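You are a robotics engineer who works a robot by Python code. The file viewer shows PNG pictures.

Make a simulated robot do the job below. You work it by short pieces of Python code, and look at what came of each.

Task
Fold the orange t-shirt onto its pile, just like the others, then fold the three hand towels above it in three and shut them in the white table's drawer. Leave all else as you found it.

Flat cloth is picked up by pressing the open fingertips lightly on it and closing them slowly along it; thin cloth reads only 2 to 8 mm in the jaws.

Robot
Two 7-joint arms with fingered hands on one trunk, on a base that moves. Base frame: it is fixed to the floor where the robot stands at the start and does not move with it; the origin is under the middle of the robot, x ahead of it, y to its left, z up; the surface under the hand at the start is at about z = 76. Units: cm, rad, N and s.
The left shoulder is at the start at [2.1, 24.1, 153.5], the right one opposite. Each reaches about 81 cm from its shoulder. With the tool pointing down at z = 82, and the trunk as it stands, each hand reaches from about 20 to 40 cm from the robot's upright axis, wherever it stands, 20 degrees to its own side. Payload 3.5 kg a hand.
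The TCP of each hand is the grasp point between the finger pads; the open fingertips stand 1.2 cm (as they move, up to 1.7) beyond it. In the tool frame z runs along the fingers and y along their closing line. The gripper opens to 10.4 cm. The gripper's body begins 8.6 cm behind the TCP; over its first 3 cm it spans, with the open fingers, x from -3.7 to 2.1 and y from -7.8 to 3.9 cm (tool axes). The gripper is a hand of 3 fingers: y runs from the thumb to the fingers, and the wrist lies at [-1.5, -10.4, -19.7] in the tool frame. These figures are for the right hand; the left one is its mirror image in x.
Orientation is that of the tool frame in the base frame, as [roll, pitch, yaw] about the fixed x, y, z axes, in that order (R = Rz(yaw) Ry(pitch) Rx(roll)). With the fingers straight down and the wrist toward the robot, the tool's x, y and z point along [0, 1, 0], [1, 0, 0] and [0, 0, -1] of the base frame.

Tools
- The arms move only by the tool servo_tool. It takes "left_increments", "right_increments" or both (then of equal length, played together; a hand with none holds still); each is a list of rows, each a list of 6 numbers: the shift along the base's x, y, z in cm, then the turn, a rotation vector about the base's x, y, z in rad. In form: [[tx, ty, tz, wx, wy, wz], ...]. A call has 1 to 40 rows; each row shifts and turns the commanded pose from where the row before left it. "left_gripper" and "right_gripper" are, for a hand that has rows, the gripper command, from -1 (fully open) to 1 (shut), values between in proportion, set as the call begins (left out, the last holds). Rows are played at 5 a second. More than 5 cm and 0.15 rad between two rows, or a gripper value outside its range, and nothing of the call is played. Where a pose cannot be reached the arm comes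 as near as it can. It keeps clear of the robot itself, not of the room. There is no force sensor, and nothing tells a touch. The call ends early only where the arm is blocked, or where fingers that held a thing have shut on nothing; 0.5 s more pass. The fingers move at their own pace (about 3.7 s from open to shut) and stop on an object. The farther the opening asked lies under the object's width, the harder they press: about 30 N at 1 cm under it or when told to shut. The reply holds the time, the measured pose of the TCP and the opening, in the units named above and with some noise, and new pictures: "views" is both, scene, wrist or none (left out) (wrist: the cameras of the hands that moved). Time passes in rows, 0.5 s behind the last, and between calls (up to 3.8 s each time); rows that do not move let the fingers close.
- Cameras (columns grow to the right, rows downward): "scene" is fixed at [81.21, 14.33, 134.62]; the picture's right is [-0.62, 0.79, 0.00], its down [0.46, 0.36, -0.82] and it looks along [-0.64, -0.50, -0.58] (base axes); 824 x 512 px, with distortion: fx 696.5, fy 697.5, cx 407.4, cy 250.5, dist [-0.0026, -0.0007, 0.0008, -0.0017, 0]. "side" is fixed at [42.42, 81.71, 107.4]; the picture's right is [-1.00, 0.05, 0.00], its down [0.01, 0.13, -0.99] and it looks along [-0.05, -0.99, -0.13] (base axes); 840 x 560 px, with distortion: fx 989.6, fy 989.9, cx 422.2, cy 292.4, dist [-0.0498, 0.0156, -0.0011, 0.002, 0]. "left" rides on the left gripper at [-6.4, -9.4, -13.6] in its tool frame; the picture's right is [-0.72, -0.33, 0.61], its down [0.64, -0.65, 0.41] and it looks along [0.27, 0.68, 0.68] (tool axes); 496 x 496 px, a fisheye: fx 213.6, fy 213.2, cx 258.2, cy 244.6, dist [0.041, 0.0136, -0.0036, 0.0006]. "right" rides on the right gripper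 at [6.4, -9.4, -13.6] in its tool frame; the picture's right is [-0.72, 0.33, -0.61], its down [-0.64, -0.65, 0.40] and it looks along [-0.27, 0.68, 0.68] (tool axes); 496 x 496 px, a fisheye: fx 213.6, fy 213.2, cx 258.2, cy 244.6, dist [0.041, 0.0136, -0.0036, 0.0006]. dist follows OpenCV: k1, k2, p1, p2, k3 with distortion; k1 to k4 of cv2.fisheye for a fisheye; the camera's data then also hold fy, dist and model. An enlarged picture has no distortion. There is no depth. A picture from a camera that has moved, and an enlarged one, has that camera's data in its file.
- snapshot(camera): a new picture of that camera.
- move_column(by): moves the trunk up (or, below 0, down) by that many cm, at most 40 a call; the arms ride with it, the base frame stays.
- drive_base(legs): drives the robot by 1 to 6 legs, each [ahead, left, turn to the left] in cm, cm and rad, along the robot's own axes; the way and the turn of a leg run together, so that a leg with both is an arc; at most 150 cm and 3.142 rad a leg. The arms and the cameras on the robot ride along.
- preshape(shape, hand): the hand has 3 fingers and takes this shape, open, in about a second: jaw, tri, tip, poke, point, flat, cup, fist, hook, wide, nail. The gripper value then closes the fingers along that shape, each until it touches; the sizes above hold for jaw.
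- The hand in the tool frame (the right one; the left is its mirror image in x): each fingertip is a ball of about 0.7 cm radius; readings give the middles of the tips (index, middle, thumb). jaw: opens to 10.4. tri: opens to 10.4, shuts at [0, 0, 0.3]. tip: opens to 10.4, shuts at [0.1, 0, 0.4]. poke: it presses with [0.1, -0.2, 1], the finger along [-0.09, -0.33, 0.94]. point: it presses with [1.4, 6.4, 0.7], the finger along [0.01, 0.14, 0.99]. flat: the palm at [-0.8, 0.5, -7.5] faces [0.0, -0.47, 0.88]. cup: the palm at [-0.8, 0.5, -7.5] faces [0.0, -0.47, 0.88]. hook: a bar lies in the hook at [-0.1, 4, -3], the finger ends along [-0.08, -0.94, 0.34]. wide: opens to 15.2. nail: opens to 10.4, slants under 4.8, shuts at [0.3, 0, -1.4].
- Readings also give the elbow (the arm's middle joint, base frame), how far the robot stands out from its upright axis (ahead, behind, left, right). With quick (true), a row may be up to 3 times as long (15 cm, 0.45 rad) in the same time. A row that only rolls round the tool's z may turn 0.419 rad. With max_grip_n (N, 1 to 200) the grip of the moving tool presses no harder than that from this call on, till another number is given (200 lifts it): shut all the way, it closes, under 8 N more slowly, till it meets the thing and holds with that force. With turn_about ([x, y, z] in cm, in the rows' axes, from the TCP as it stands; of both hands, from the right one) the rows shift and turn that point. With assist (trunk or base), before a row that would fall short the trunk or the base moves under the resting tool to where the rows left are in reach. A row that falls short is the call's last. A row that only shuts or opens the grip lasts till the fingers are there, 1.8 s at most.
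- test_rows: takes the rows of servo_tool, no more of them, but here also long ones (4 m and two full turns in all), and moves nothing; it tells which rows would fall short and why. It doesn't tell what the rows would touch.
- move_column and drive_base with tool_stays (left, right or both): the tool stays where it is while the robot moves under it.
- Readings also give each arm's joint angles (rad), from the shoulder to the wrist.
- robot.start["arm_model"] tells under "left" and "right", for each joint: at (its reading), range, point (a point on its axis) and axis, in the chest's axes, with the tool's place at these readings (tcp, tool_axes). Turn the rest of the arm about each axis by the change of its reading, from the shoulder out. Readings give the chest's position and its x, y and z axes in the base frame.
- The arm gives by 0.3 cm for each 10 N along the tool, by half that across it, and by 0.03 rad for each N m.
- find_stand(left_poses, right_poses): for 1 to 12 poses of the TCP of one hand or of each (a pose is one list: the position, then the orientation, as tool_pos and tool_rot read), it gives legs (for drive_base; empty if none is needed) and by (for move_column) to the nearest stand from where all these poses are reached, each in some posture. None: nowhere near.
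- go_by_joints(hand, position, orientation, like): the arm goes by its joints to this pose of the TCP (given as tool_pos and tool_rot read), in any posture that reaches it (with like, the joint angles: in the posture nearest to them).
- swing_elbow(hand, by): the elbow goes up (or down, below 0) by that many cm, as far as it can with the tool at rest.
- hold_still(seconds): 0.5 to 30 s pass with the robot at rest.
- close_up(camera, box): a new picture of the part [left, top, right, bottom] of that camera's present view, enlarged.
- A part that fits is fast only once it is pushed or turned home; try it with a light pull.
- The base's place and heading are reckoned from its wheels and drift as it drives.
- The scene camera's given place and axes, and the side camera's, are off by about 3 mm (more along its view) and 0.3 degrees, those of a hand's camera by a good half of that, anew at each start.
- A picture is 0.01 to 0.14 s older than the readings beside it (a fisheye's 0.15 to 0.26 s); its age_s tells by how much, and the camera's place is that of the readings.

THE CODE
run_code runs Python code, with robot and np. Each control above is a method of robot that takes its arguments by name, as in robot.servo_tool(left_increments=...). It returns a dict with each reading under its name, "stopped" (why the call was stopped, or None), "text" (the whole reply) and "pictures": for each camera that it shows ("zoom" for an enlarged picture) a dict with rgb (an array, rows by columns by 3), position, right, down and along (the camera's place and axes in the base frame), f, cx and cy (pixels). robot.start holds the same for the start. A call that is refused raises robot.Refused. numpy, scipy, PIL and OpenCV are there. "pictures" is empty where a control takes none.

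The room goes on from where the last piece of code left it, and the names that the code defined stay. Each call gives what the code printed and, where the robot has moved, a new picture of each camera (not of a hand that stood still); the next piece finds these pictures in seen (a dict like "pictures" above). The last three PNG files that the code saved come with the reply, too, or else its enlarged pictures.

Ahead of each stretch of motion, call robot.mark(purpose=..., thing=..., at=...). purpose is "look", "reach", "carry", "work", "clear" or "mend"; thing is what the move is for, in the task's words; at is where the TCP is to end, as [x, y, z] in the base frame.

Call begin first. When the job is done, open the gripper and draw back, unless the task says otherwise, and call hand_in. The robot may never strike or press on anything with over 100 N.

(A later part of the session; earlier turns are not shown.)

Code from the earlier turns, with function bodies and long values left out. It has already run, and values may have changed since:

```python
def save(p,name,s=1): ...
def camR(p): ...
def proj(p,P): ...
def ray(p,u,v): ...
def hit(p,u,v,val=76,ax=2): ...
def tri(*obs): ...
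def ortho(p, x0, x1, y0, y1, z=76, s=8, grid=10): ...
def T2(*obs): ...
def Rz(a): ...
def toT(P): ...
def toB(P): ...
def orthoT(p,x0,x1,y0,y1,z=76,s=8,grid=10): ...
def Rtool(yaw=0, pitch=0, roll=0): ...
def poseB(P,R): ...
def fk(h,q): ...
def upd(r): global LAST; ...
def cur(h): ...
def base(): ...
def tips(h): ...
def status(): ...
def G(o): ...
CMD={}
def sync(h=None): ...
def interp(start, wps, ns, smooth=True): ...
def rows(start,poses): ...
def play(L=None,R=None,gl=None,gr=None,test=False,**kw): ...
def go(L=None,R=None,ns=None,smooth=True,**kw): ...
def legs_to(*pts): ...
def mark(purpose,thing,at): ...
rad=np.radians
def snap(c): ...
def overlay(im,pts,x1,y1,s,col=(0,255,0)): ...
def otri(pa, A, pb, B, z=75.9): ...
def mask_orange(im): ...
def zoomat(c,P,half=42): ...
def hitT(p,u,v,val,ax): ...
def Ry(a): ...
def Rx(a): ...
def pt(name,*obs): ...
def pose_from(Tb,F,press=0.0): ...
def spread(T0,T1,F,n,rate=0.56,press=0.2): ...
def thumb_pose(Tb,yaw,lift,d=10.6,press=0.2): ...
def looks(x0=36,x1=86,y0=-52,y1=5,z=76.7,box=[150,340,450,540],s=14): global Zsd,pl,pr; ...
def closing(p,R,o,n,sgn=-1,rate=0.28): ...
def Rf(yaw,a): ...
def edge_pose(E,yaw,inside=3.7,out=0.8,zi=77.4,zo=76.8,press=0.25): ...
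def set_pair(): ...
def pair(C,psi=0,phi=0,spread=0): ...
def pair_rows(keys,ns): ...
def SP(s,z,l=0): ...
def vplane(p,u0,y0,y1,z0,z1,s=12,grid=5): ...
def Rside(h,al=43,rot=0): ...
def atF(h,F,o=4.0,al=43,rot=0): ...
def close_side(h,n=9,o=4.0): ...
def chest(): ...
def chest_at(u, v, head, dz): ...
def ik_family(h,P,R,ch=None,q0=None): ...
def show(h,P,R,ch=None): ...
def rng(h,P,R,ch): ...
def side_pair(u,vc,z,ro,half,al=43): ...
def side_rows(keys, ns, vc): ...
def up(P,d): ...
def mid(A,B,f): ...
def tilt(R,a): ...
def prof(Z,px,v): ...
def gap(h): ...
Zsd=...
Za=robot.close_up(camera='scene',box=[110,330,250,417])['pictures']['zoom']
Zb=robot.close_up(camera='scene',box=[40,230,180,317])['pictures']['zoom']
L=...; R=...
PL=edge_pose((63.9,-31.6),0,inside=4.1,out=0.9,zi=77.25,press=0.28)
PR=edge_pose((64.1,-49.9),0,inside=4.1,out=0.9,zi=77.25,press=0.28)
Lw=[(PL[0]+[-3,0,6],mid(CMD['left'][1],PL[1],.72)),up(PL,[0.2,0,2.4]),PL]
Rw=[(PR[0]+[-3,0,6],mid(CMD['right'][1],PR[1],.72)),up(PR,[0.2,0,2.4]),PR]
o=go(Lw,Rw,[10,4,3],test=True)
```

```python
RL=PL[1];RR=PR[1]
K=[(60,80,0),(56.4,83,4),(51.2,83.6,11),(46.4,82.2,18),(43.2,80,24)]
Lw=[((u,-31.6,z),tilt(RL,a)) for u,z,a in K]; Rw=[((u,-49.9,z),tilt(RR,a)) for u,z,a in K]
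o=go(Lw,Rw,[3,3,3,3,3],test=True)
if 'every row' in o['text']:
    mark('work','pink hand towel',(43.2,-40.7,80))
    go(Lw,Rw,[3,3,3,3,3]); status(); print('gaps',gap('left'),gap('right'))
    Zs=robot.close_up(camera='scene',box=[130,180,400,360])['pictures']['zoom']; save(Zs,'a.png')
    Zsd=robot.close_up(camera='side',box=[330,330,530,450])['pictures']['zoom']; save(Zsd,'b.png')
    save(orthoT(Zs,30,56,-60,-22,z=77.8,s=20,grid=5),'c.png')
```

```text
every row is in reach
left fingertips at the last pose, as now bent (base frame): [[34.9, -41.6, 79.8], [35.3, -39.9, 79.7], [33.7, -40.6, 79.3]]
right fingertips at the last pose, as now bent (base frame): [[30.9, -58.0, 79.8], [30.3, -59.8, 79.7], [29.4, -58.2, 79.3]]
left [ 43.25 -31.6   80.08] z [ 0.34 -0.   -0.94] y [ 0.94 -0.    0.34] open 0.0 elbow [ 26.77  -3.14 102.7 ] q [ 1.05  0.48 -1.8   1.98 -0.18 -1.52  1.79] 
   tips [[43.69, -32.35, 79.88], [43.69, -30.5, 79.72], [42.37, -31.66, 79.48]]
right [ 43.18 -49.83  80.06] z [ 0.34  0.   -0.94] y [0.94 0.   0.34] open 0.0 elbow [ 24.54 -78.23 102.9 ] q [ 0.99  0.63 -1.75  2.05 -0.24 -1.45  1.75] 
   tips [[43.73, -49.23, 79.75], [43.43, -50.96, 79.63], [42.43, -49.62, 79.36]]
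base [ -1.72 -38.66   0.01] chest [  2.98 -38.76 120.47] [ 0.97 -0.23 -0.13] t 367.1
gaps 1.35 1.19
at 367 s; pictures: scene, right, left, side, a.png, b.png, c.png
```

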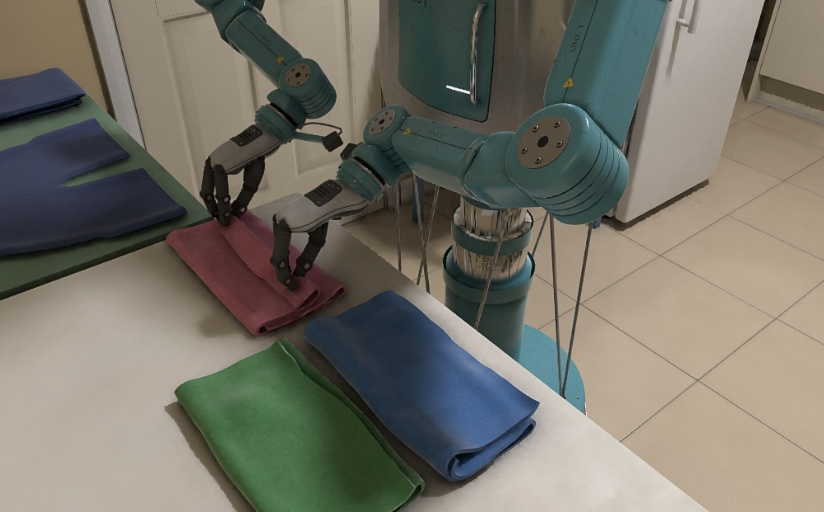

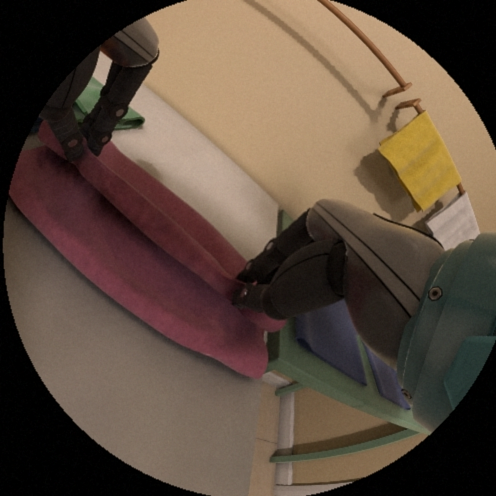

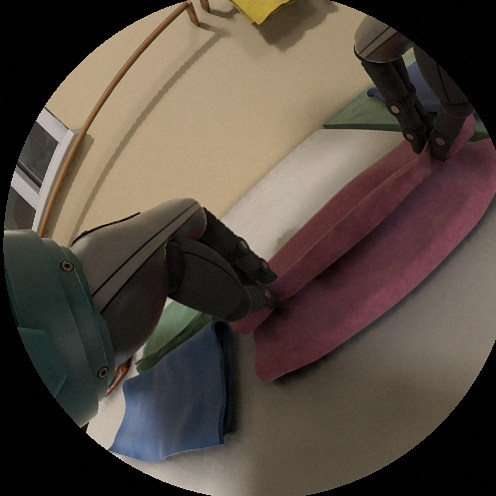

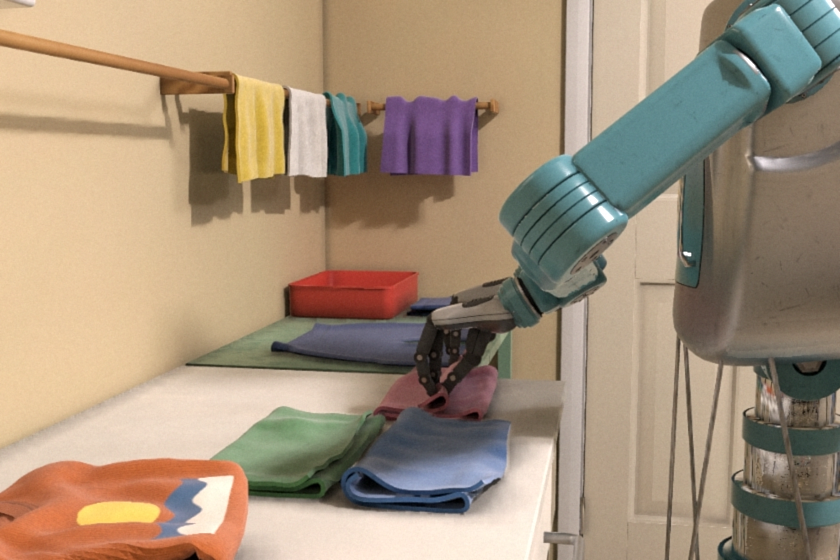

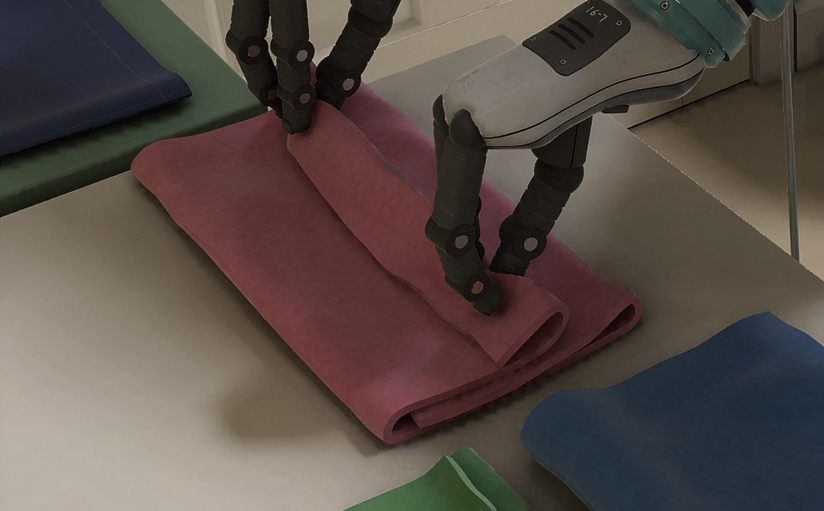

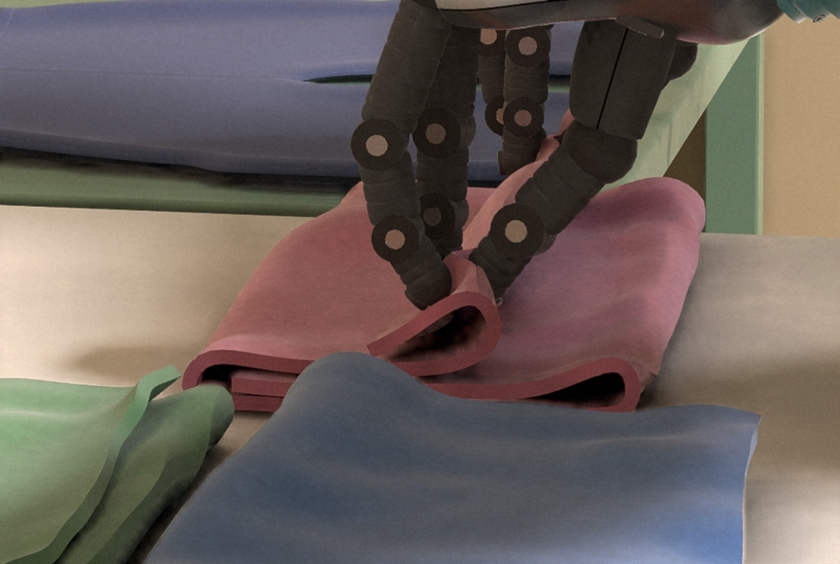

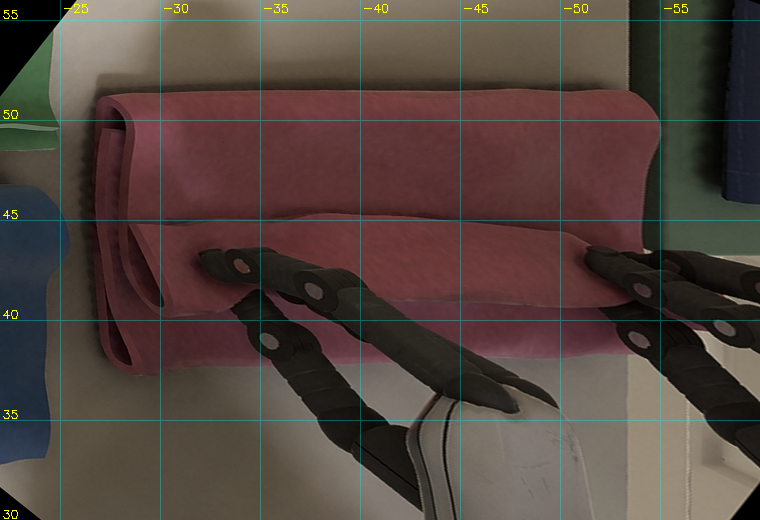

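```python
K=[(42.6,80.0,17),(40,79.75,4),(37,80.0,0),(35.2,81,0),(34.8,86,0)]
Lw=[((u,-31.6,z),tilt(RL,a)) for u,z,a in K]; Rw=[((u,-49.9,z),tilt(RR,a)) for u,z,a in K]
o=go(Lw,Rw,[4,4,4,2,3],test=True)
if 'every row' in o['text']:
    mark('work','pink hand towel',(34.8,-40.7,86))
    go(Lw,Rw,[4,4,4,2,3],gl=G(2.4),gr=G(2.4)); status()
    Zs=robot.close_up(camera='scene',box=[130,180,400,360])['pictures']['zoom']; save(Zs,'a.png')
    Zsd=robot.close_up(camera='side',box=[330,330,530,450])['pictures']['zoom']; save(Zsd,'b.png')
    save(orthoT(Zs,30,56,-60,-22,z=77.8,s=20,grid=5),'c.png')
```

```text
every row is in reach
left fingertips at the last pose, as now bent (base frame): [[26.6, -39.6, 85.6], [27.0, -37.9, 85.5], [25.5, -38.6, 85.8]]
right fingertips at the last pose, as now bent (base frame): [[22.7, -56.1, 85.5], [22.0, -57.7, 85.5], [21.2, -56.2, 85.7]]
left [ 34.86 -31.54  86.07] z [-0.07  0.   -1.  ] y [ 1.   -0.   -0.07] open 2.59 elbow [ 28.6   -2.18 106.1 ] q [ 1.17  0.52 -1.62  2.29  0.44 -1.73  1.69] 
   tips [[36.74, -32.1, 85.51], [36.75, -30.45, 85.63], [32.81, -31.5, 85.96]]
right [ 34.82 -49.9   86.09] z [-0.07 -0.   -1.  ] y [ 1.    0.   -0.07] open 2.63 elbow [ 26.37 -79.44 106.6 ] q [ 1.13  0.68 -1.59  2.37  0.42 -1.67  1.63] 
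   tips [[36.71, -49.3, 85.57], [36.66, -50.97, 85.53], [32.87, -49.97, 85.94]]
base [ -1.72 -38.66   0.01] chest [  3.   -38.75 120.46] [ 0.97 -0.23 -0.13] t 371.1
at 371 s; pictures: scene, right, left, side, a.png, b.png, c.png
```

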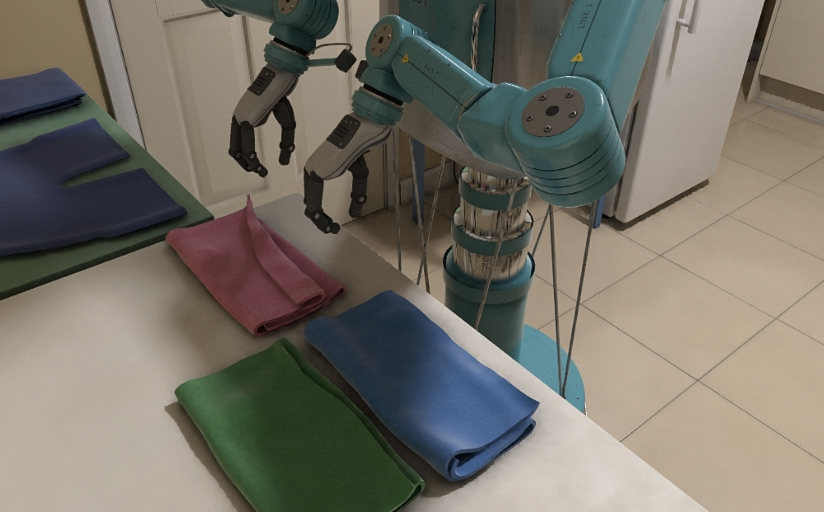

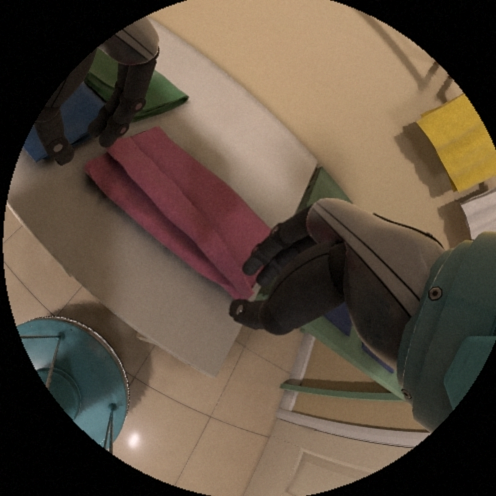

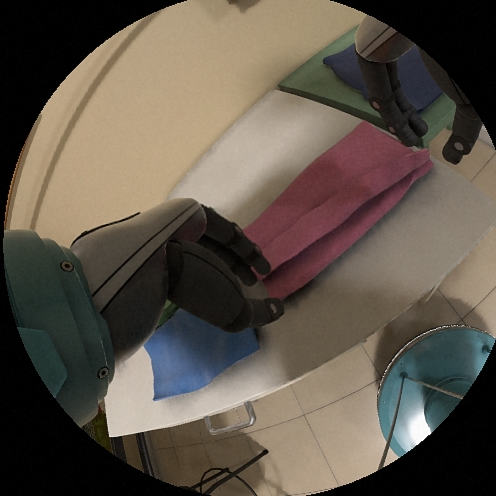

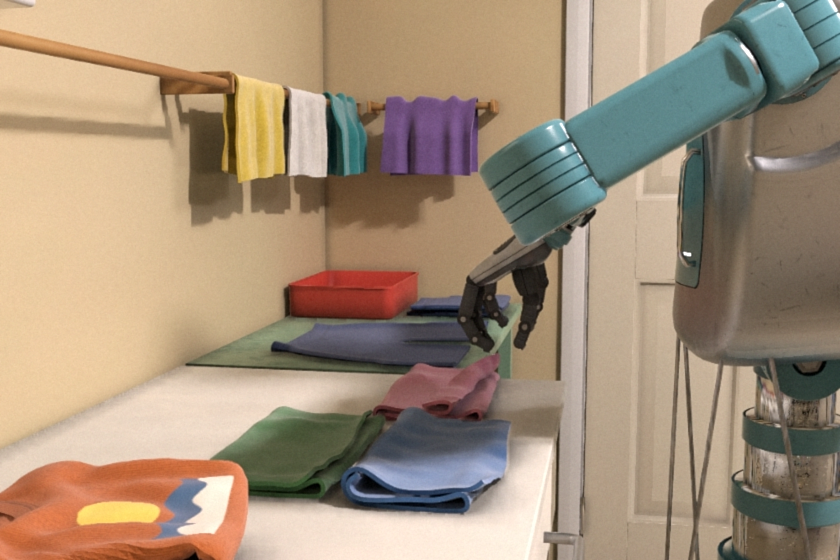

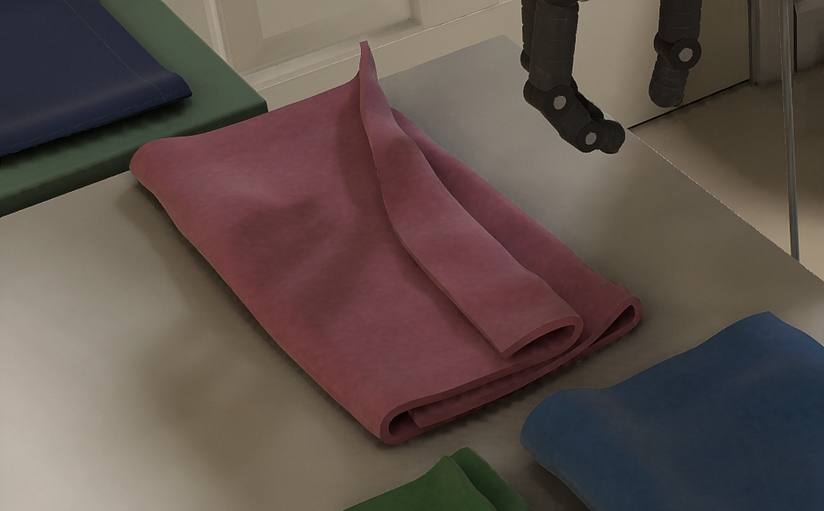

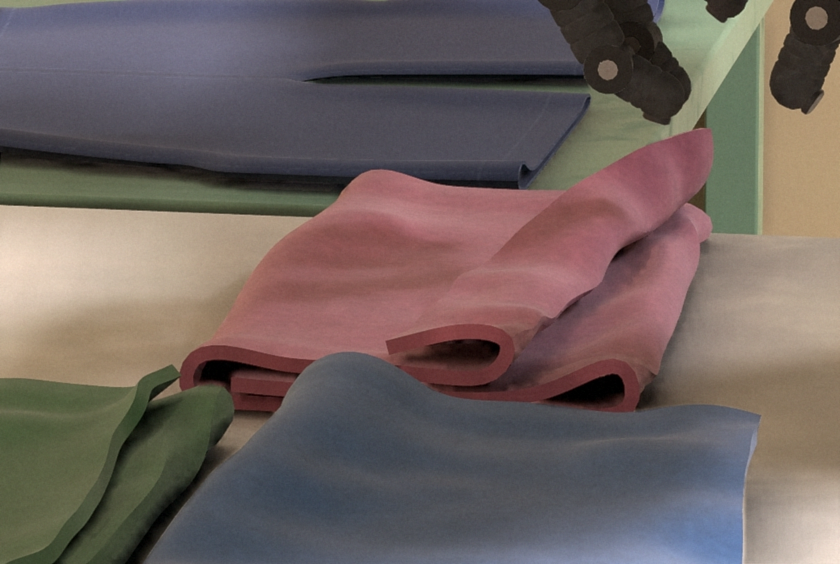

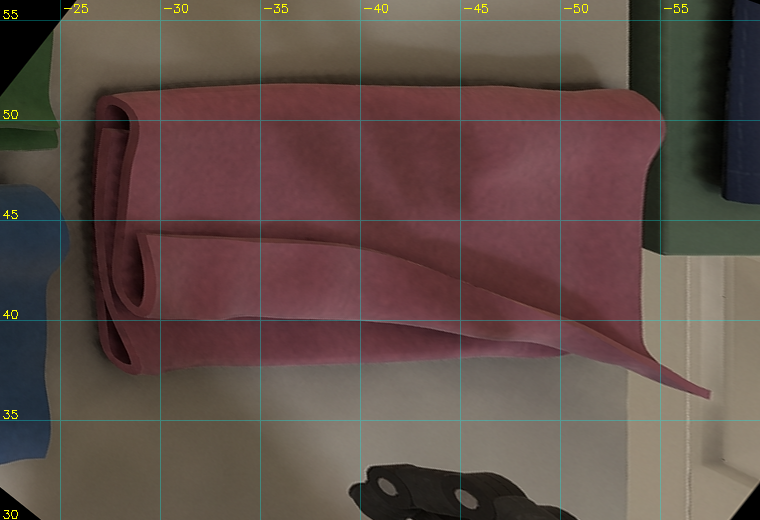

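```python
Zs=robot.close_up(camera='scene',box=[130,180,400,360])['pictures']['zoom']; save(Zs,'a.png')
pl=snap('left');pr=snap('right')
save(np.hstack([orthoT(pl,30,56,-60,-22,z=78.2,s=17,grid=5),orthoT(pr,30,56,-60,-22,z=78.2,s=17,grid=5)]),'b.png')
Zsd=robot.close_up(camera='side',box=[330,330,530,450])['pictures']['zoom']
for nm,u,v in [('edge',390,348),('loop apex',514,348),('loop top',470,325),('flap top',300,358),('loop1 top',615,360),('apex1',637,390),('far',182,380)]: print(nm,hitT(Zsd,u,v,-27.8,1))
```

```text
edge [ 43.63 -27.8   78.2 ]
loop apex [ 39.95 -27.8   78.36]
loop top [ 41.25 -27.8   78.99]
flap top [ 46.33 -27.8   77.78]
loop1 top [ 36.98 -27.8   78.13]
apex1 [ 36.33 -27.8   77.27]
far [ 49.91 -27.8   76.95]
at 371 s; pictures: a.png, b.png
```

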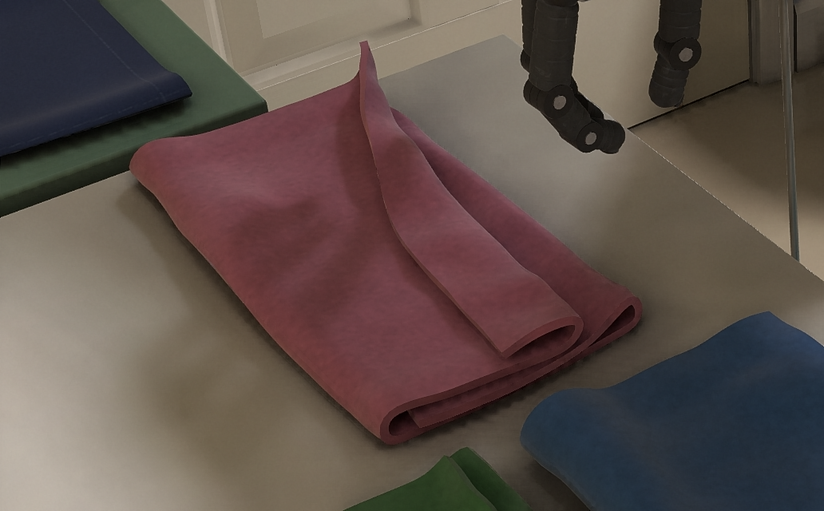

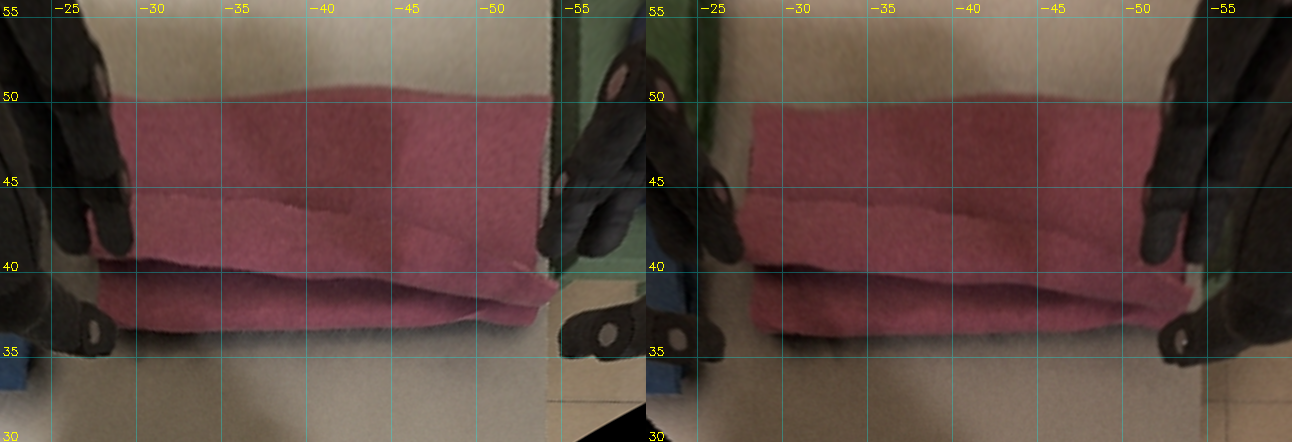

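```python
def atTip(F,R,o): return np.array(F,float)-R@np.array([0,o/2+0.72,0.42]),R
K=[(44,82.5,-12),(46.3,79.3,-18),(45.2,78.45,-18),(41,78.55,-16),(38,79.2,-10),(35.8,79.8,-6),(35.5,85,-4)]
Lw=[atTip((u,-31.8,z),tilt(RL,a),2.6) for u,z,a in K]; Rw=[atTip((u,-48.8,z+0.1),tilt(RR,a),2.6) for u,z,a in K]
ns=[4,3,2,4,3,2,3]
o=go(Lw,Rw,ns,test=True)
if 'every row' in o['text']:
    mark('mend','pink hand towel',(33.6,-40.3,85.5))
    go(Lw,Rw,ns); status()
    Zs=robot.close_up(camera='scene',box=[130,180,400,360])['pictures']['zoom']; save(Zs,'a.png')
    Zsd=robot.close_up(camera='side',box=[330,330,530,450])['pictures']['zoom']; save(Zsd,'b.png')
    save(orthoT(Zs,30,56,-60,-22,z=77.8,s=20,grid=5),'c.png')
```

```text
every row is in reach
left fingertips at the last pose, as now bent (base frame): [[26.9, -39.8, 85.1], [27.3, -38.1, 85.2], [23.3, -38.3, 85.7]]
right fingertips at the last pose, as now bent (base frame): [[23.2, -55.1, 85.2], [22.8, -56.8, 85.2], [19.3, -54.8, 85.9]]
left [ 33.59 -31.74  85.73] z [-0.14 -0.   -0.99] y [ 0.99 -0.   -0.14] open 2.59 elbow [ 28.43  -2.33 105.8 ] q [ 1.15  0.51 -1.59  2.28  0.51 -1.73  1.68] 
   tips [[35.43, -32.29, 85.04], [35.44, -30.64, 85.14], [31.54, -31.7, 85.76]]
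right [ 33.53 -48.76  85.9 ] z [-0.14 -0.   -0.99] y [ 0.99  0.   -0.14] open 2.63 elbow [ 26.92 -78.28 106.1 ] q [ 1.12  0.63 -1.56  2.35  0.5  -1.7   1.63] 
   tips [[35.37, -48.17, 85.24], [35.32, -49.84, 85.21], [31.57, -48.82, 85.89]]
base [ -1.72 -38.66   0.01] chest [  2.99 -38.75 120.5 ] [ 0.97 -0.23 -0.13] t 375.8
at 376 s; pictures: scene, right, left, side, a.png, b.png, c.png
```

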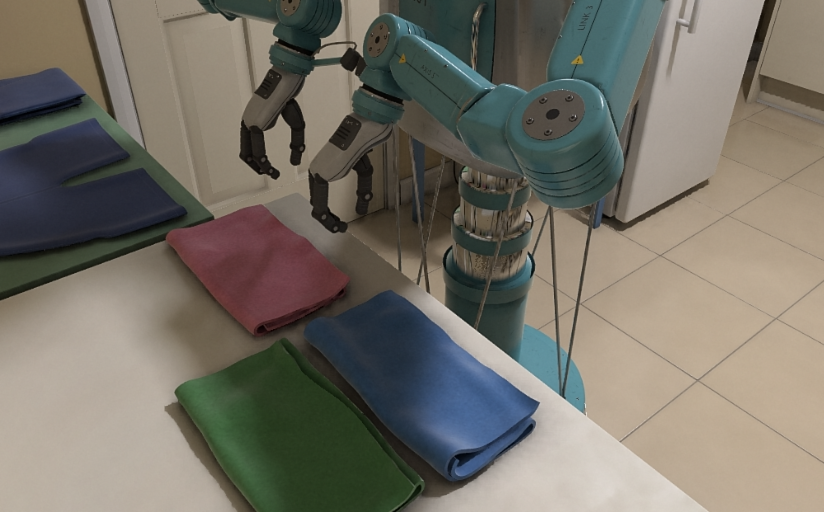

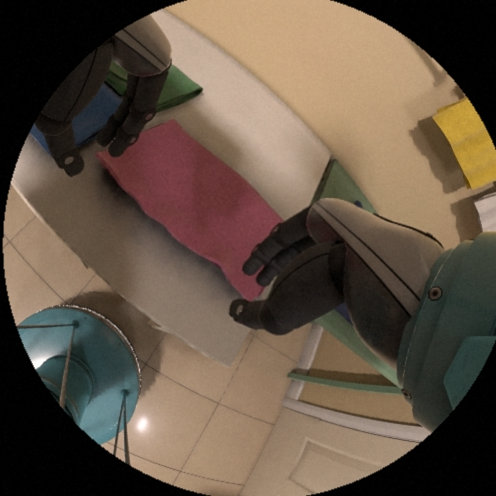

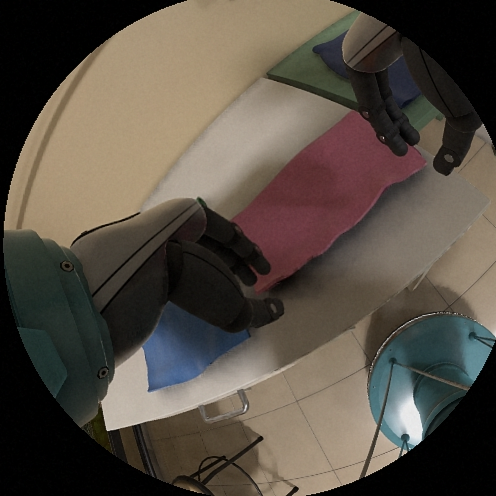

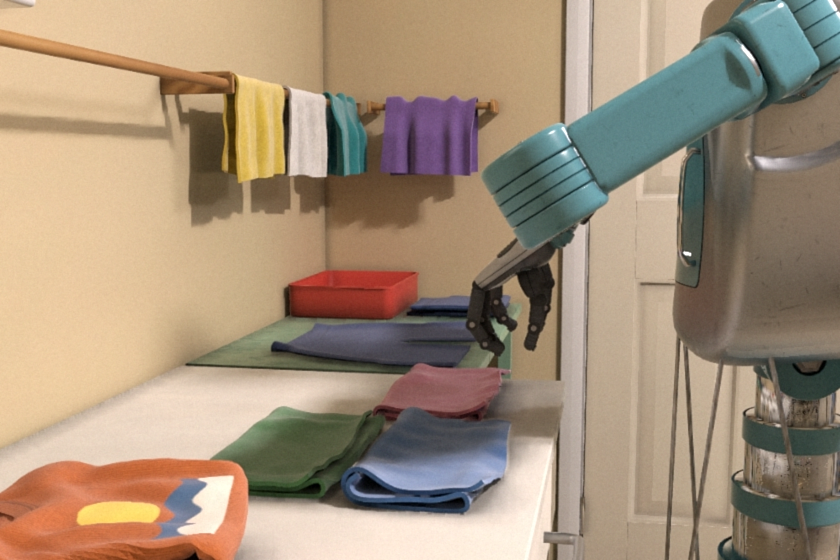

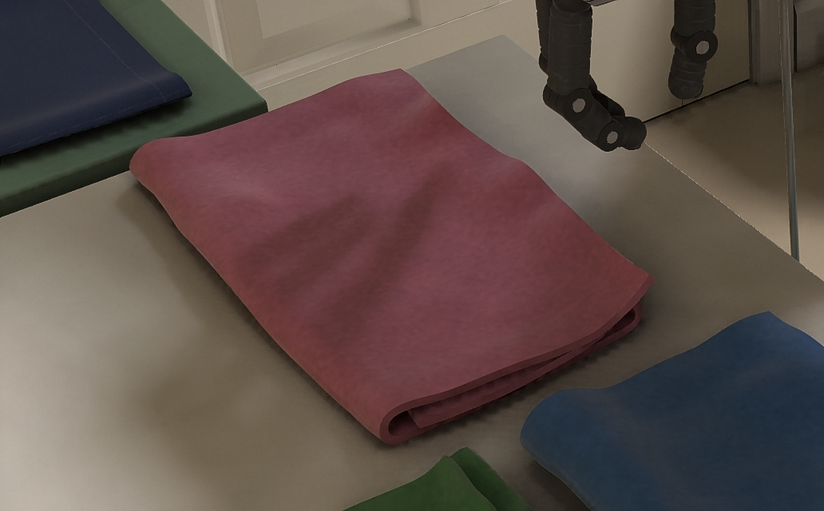

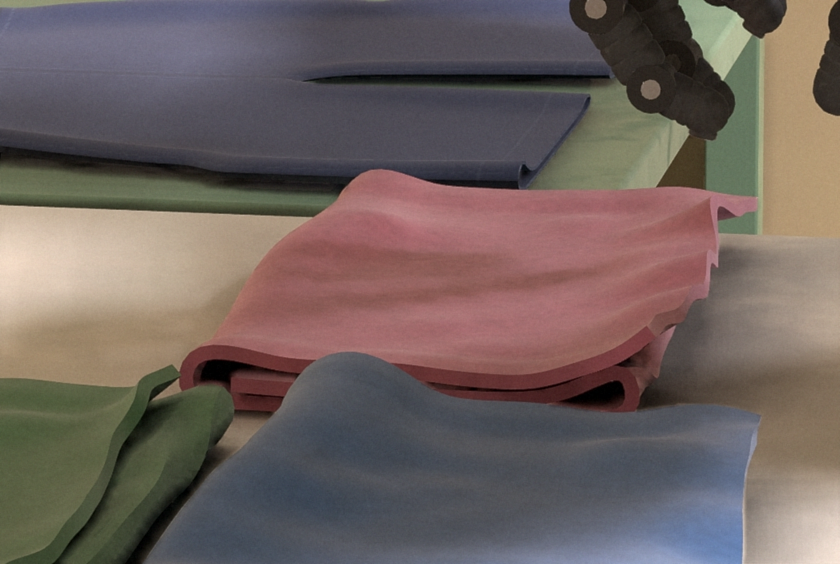

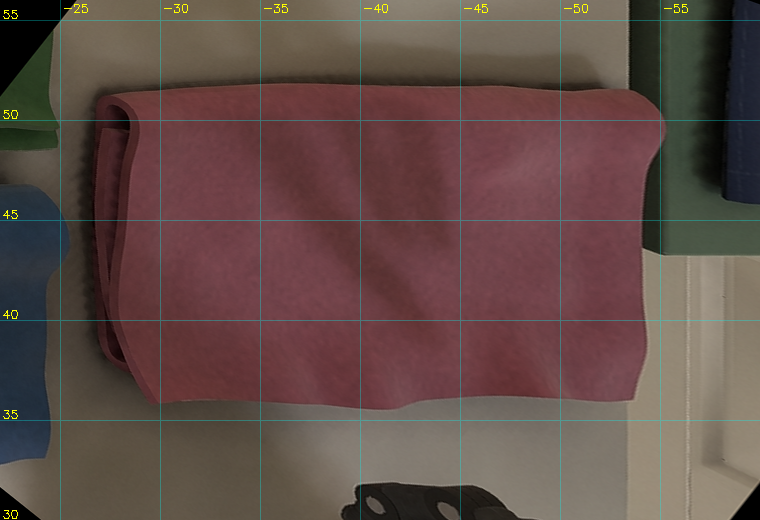

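```python
pd=snap('side'); Zd=robot.close_up(camera='side',box=[500,370,680,560])['pictures']['zoom']; save(Zd,'a.png')
Zl=zoomat('left',(25,-4,67),45); save(Zl,'b.png')
def rel(P,b):  # pose as it would be relative to the present base
    return (P[0]+np.array([base()[0]-b[0],base()[1]-b[1],0]),P[1])
for b in [(-21.5,-29),(-21.5,-22)]:
  for pit in (30,):
    W=[rel((np.array([u,-4.2,z]),Rtool(0,rad(pit))),b) for u,z in [(22,75),(24.5,67),(12,67),(-1.5,67),(-4,76)]]
    print(b,pit)
    play(interp(CMD['left'],W,[6,2,3,3,2],False),None,test=True)
```

```text
(-21.5, -29) 30
every row is in reach
left fingertips at the last pose, as now bent (base frame): [[13.8, -18.2, 76.7], [14.1, -16.5, 76.8], [10.6, -16.8, 74.8]]
(-21.5, -22) 30
every row is in reach
left fingertips at the last pose, as now bent (base frame): [[12.1, -25.0, 76.7], [12.5, -23.4, 76.8], [9.0, -23.6, 74.8]]
at 376 s; pictures: scene, side, a.png, b.png
```

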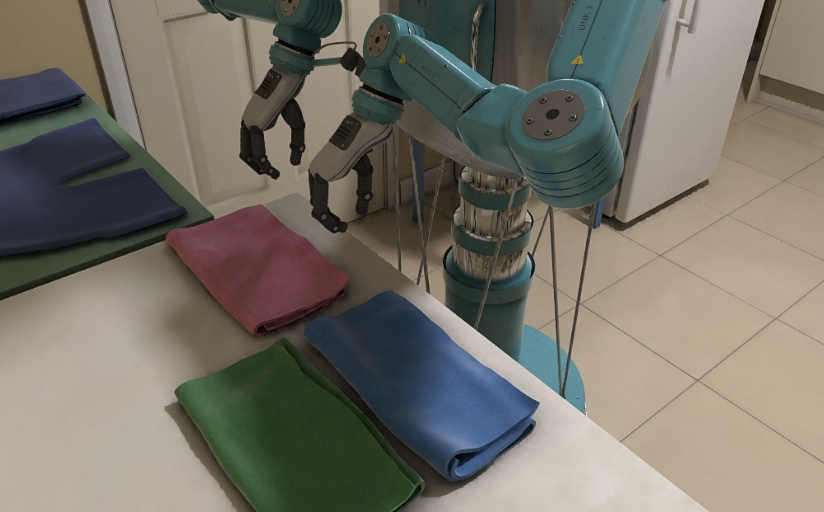

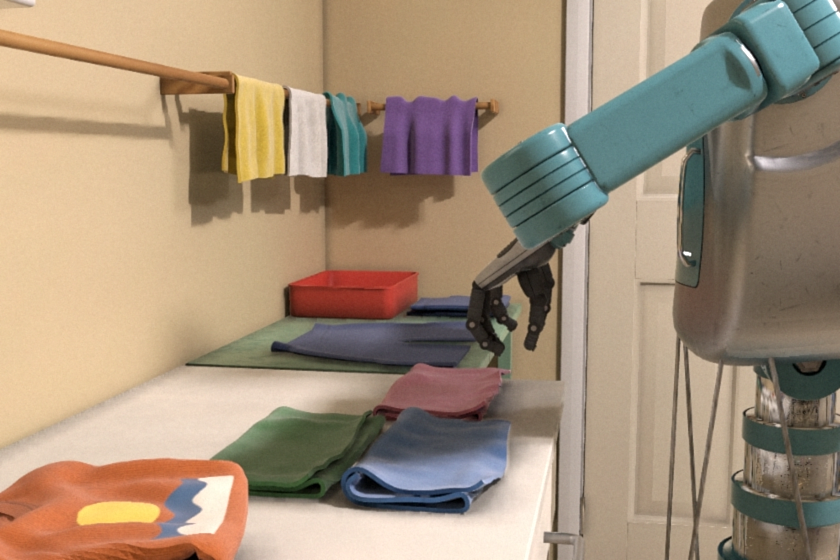

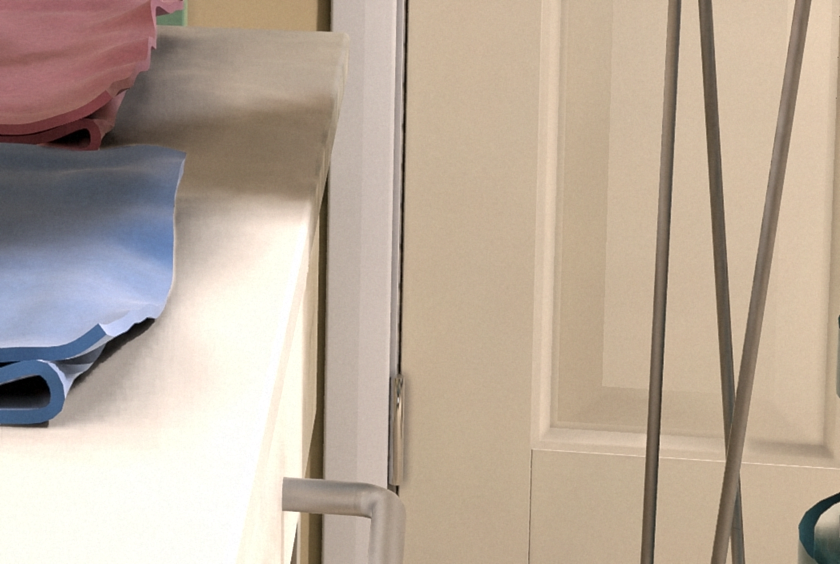

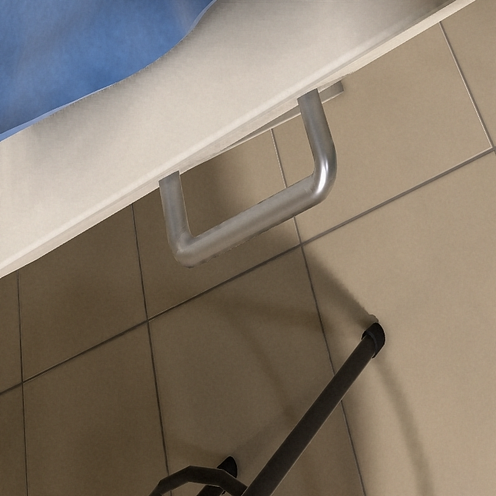

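```python
def chk(name,ch,u,vc,z,pit,half=9.2):
    s=name
    for h,sg in (('left',1),('right',-1)):
        d,res=ik_family(h,np.array([u,vc+sg*half,z]),Rtool(0,rad(pit)),ch)
        b=max(res,key=lambda r:r[3]) if res else None
        s+=f' | {h} d={d:.1f} '+('none' if b is None else f'm={b[3]:.2f} sw={b[0]}')
    print(s)
for b,dz in [((-21.5,-21),-43)]:
    ch=chest_at(b[0],b[1],0,dz)
    chk('pink',ch,38.5,-40.7,77.7,13); chk('blue',ch,35,-9.7,77.7,13); chk('green',ch,50,-10.7,77.7,13)
    for vc in (-18,-5,8):
        chk(f'hang{vc}',ch,24,vc,75,15); chk(f'place{vc}',ch,13,vc,63.6,-10)
```

```text
pink | left d=50.9 m=0.28 sw=80 | right d=39.2 m=0.64 sw=20
blue | left d=35.5 m=0.48 sw=20 | right d=43.2 m=0.56 sw=100
green | left d=49.5 m=0.96 sw=80 | right d=54.8 m=0.38 sw=80
hang-18 | left d=29.5 m=0.23 sw=40 | right d=32.1 m=0.34 sw=0
place-18 | left d=32.5 m=0.35 sw=20 | right d=34.9 m=0.45 sw=20
hang-5 | left d=27.7 m=0.16 sw=80 | right d=40.3 m=0.34 sw=40
place-5 | left d=30.9 m=0.29 sw=40 | right d=42.5 m=0.41 sw=80
hang8 | left d=31.7 m=0.32 sw=120 | right d=50.6 m=0.00 sw=60
place8 | left d=34.5 m=0.44 sw=40 | right d=52.4 m=-0.01 sw=60
at 376 s; pictures: none, as the robot has not moved
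```

```python
mark('reach',"white table's drawer",(24.5,-4.5,67))
upd(robot.drive_base(legs=legs_to((-22.0,-21.0,0)))); sync(); status()
pl=snap('left');pr=snap('right')
Hl=zoomat('left',(25,-4.5,67),50); Hr=zoomat('right',(25,-4.5,67),40)
save(np.hstack([Hl['rgb'],Hr['rgb']]),'a.png')
save(np.vstack([vplane(pl,28.0,-58,40,50,80,s=10,grid=5),vplane(pr,28.0,-58,40,50,80,s=10,grid=5)]),'b.png')
```

```text
left [ 13.86 -14.78  85.71] z [-0.14  0.   -0.99] y [ 0.99 -0.01 -0.14] open 2.59 elbow [  8.94  14.59 105.8 ] q [ 1.15  0.51 -1.59  2.28  0.51 -1.73  1.68] 
   tips [[15.7, -15.34, 85.02], [15.73, -13.69, 85.13], [11.82, -14.73, 85.74]]
right [ 13.74 -31.82  85.9 ] z [-0.14  0.   -0.99] y [ 0.99 -0.   -0.14] open 2.63 elbow [  6.99 -61.26 106.1 ] q [ 1.12  0.63 -1.56  2.35  0.5  -1.7   1.63] 
   tips [[15.58, -31.24, 85.24], [15.52, -32.91, 85.21], [11.78, -31.88, 85.89]]
base [-21.7 -21.8   0. ] chest [-16.79 -21.61 120.5 ] [ 0.96 -0.23 -0.13] t 378.0
at 378 s; pictures: scene, right, left, side, a.png, b.png
```

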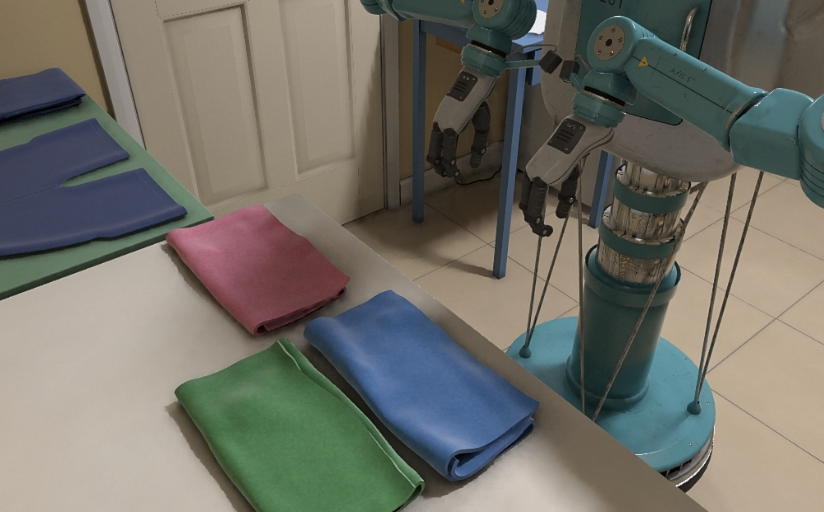

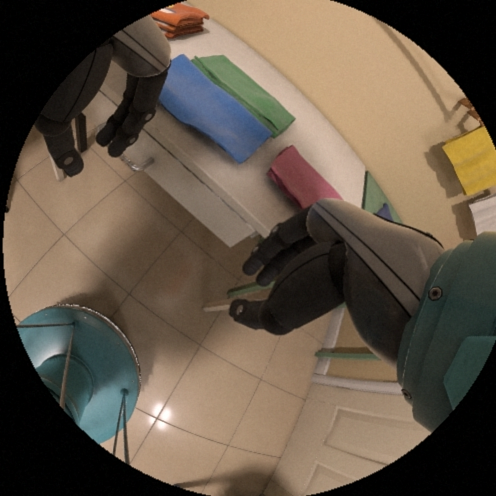

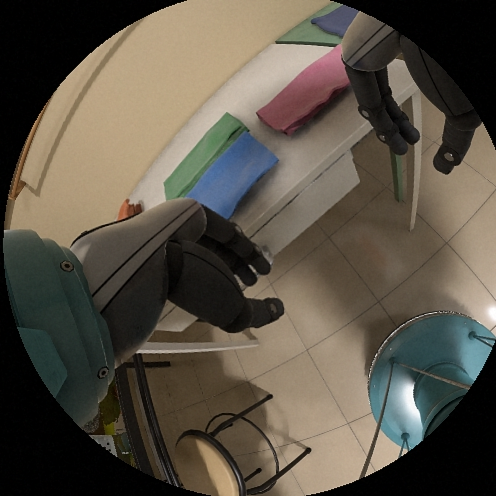

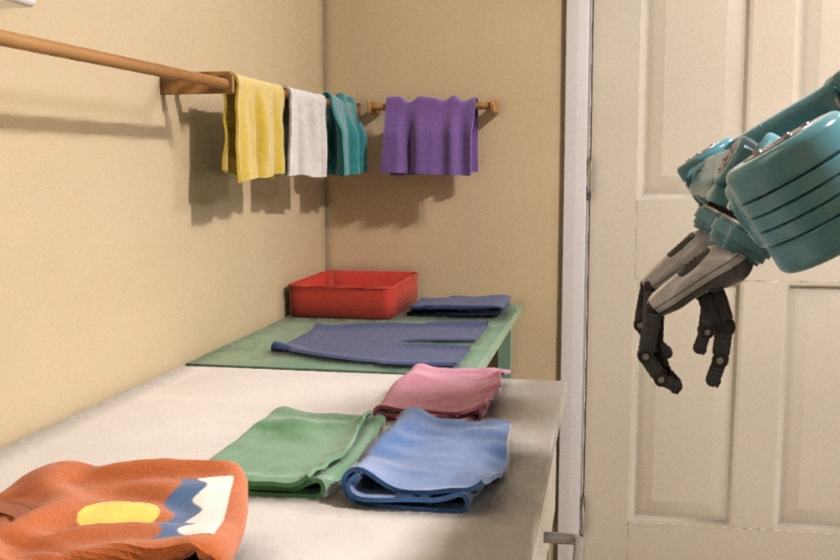

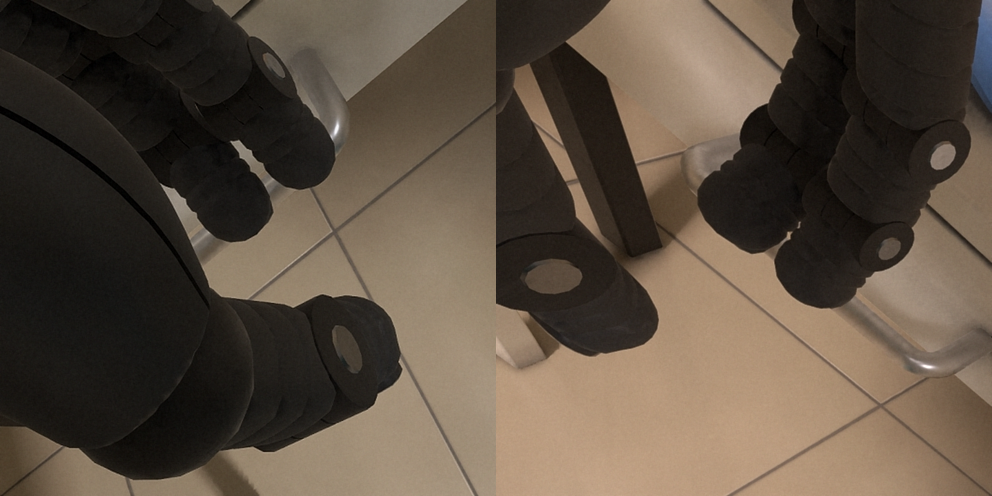

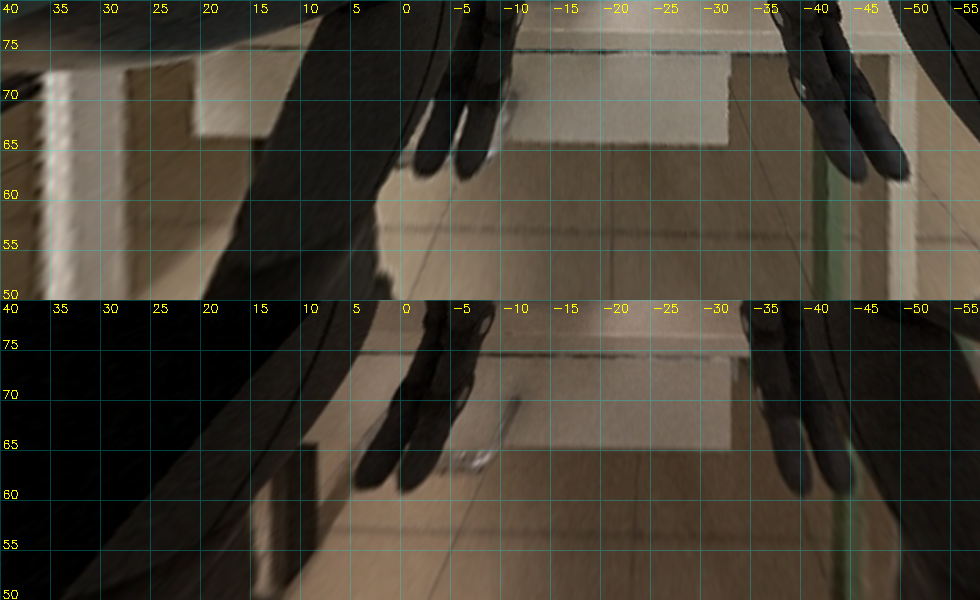

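```python
print('side foot',hitT(Zd,283,494,-11.4,1),'side corner',hitT(Zd,388,502,-11.4,1),'table corner',hitT(Zd,347,36,-56,1))
zc=hitT(Zd,388,502,-11.4,1)[2]
for z in (zc,zc+.4):
    print(z,'R corner L',hitT(Hl,338,128,z,2),'R corner R',hitT(Hr,432,362,z,2),'L corner R',hitT(Hr,200,163,z,2))
save(np.hstack([orthoT(pl,18,40,-40,12,z=76.05,s=12,grid=2),orthoT(pr,18,40,-40,12,z=76.05,s=12,grid=2)]),'a.png')
```

```text
side foot [ 27.64 -11.4   68.65] side corner [ 23.93 -11.4   68.61] table corner [ 27.23 -56.    75.71]
68.60958460255696 R corner L [ 25.44 -10.65  68.61] R corner R [ 25.58 -10.69  68.61] L corner R [25.77  0.99 68.61]
69.00958460255697 R corner L [ 25.2  -10.78  69.01] R corner R [ 25.34 -10.87  69.01] L corner R [25.52  0.66 69.01]
at 378 s; pictures: a.png
```

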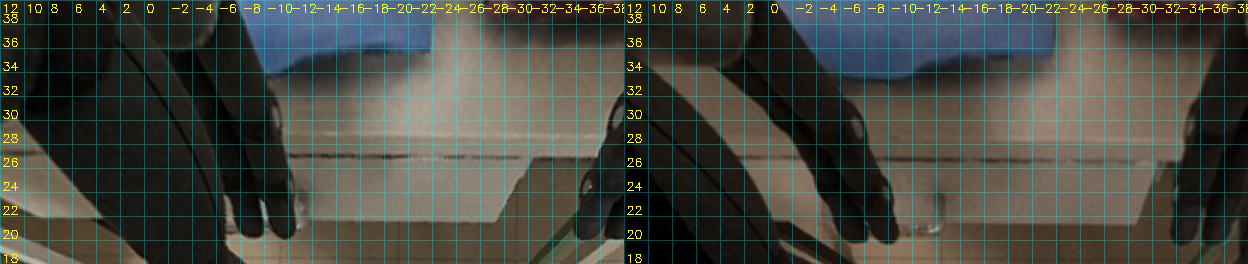

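```python
Rh=Rtool(0,rad(35)); Hb=np.array([25.3,-5.0,68.9])
Lw=[((19,-8,79),Rtool(0,rad(15))),(Hb-Rh[:,2]*3.2,Rh)]
o=go(Lw,None,[4,5],test=True)
if 'every row' in o['text']:
    mark('reach',"white table's drawer",Hb)
    go(Lw,None,[4,5]); status()
    Hl=zoomat('left',Hb,75); Hr=zoomat('right',Hb,40)
    save(np.hstack([Hl['rgb'],Hr['rgb']]),'a.png')
    Zd2=robot.close_up(camera='side',box=[500,420,700,560])['pictures']['zoom']; save(Zd2,'b.png')
```

```text
every row is in reach
left fingertips at the last pose, as now bent (base frame): [[23.3, -11.4, 72.3], [23.6, -9.7, 72.4], [20.3, -10.1, 70.1]]
left [23.48 -5.03 71.45] z [ 0.58  0.   -0.82] y [ 0.82 -0.    0.58] open 2.59 elbow [ 1.4  17.72 99.7 ] q [ 0.84  0.62 -1.94  1.67 -0.75 -1.37  2.16] 
   tips [[25.3, -5.58, 72.21], [25.24, -3.93, 72.3], [21.97, -4.98, 70.08]]
right [ 13.71 -31.81  85.89] z [-0.14  0.   -0.99] y [ 0.99 -0.   -0.14] open 2.63 elbow [  6.9  -61.28 106.1 ] q [ 1.12  0.63 -1.56  2.35  0.5  -1.7   1.63] 
   tips [[15.56, -31.22, 85.23], [15.5, -32.89, 85.2], [11.75, -31.86, 85.88]]
base [-21.73 -21.76   0.  ] chest [-16.8  -21.6  120.48] [ 0.96 -0.23 -0.13] t 380.3
at 380 s; pictures: scene, left, side, a.png, b.png
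```

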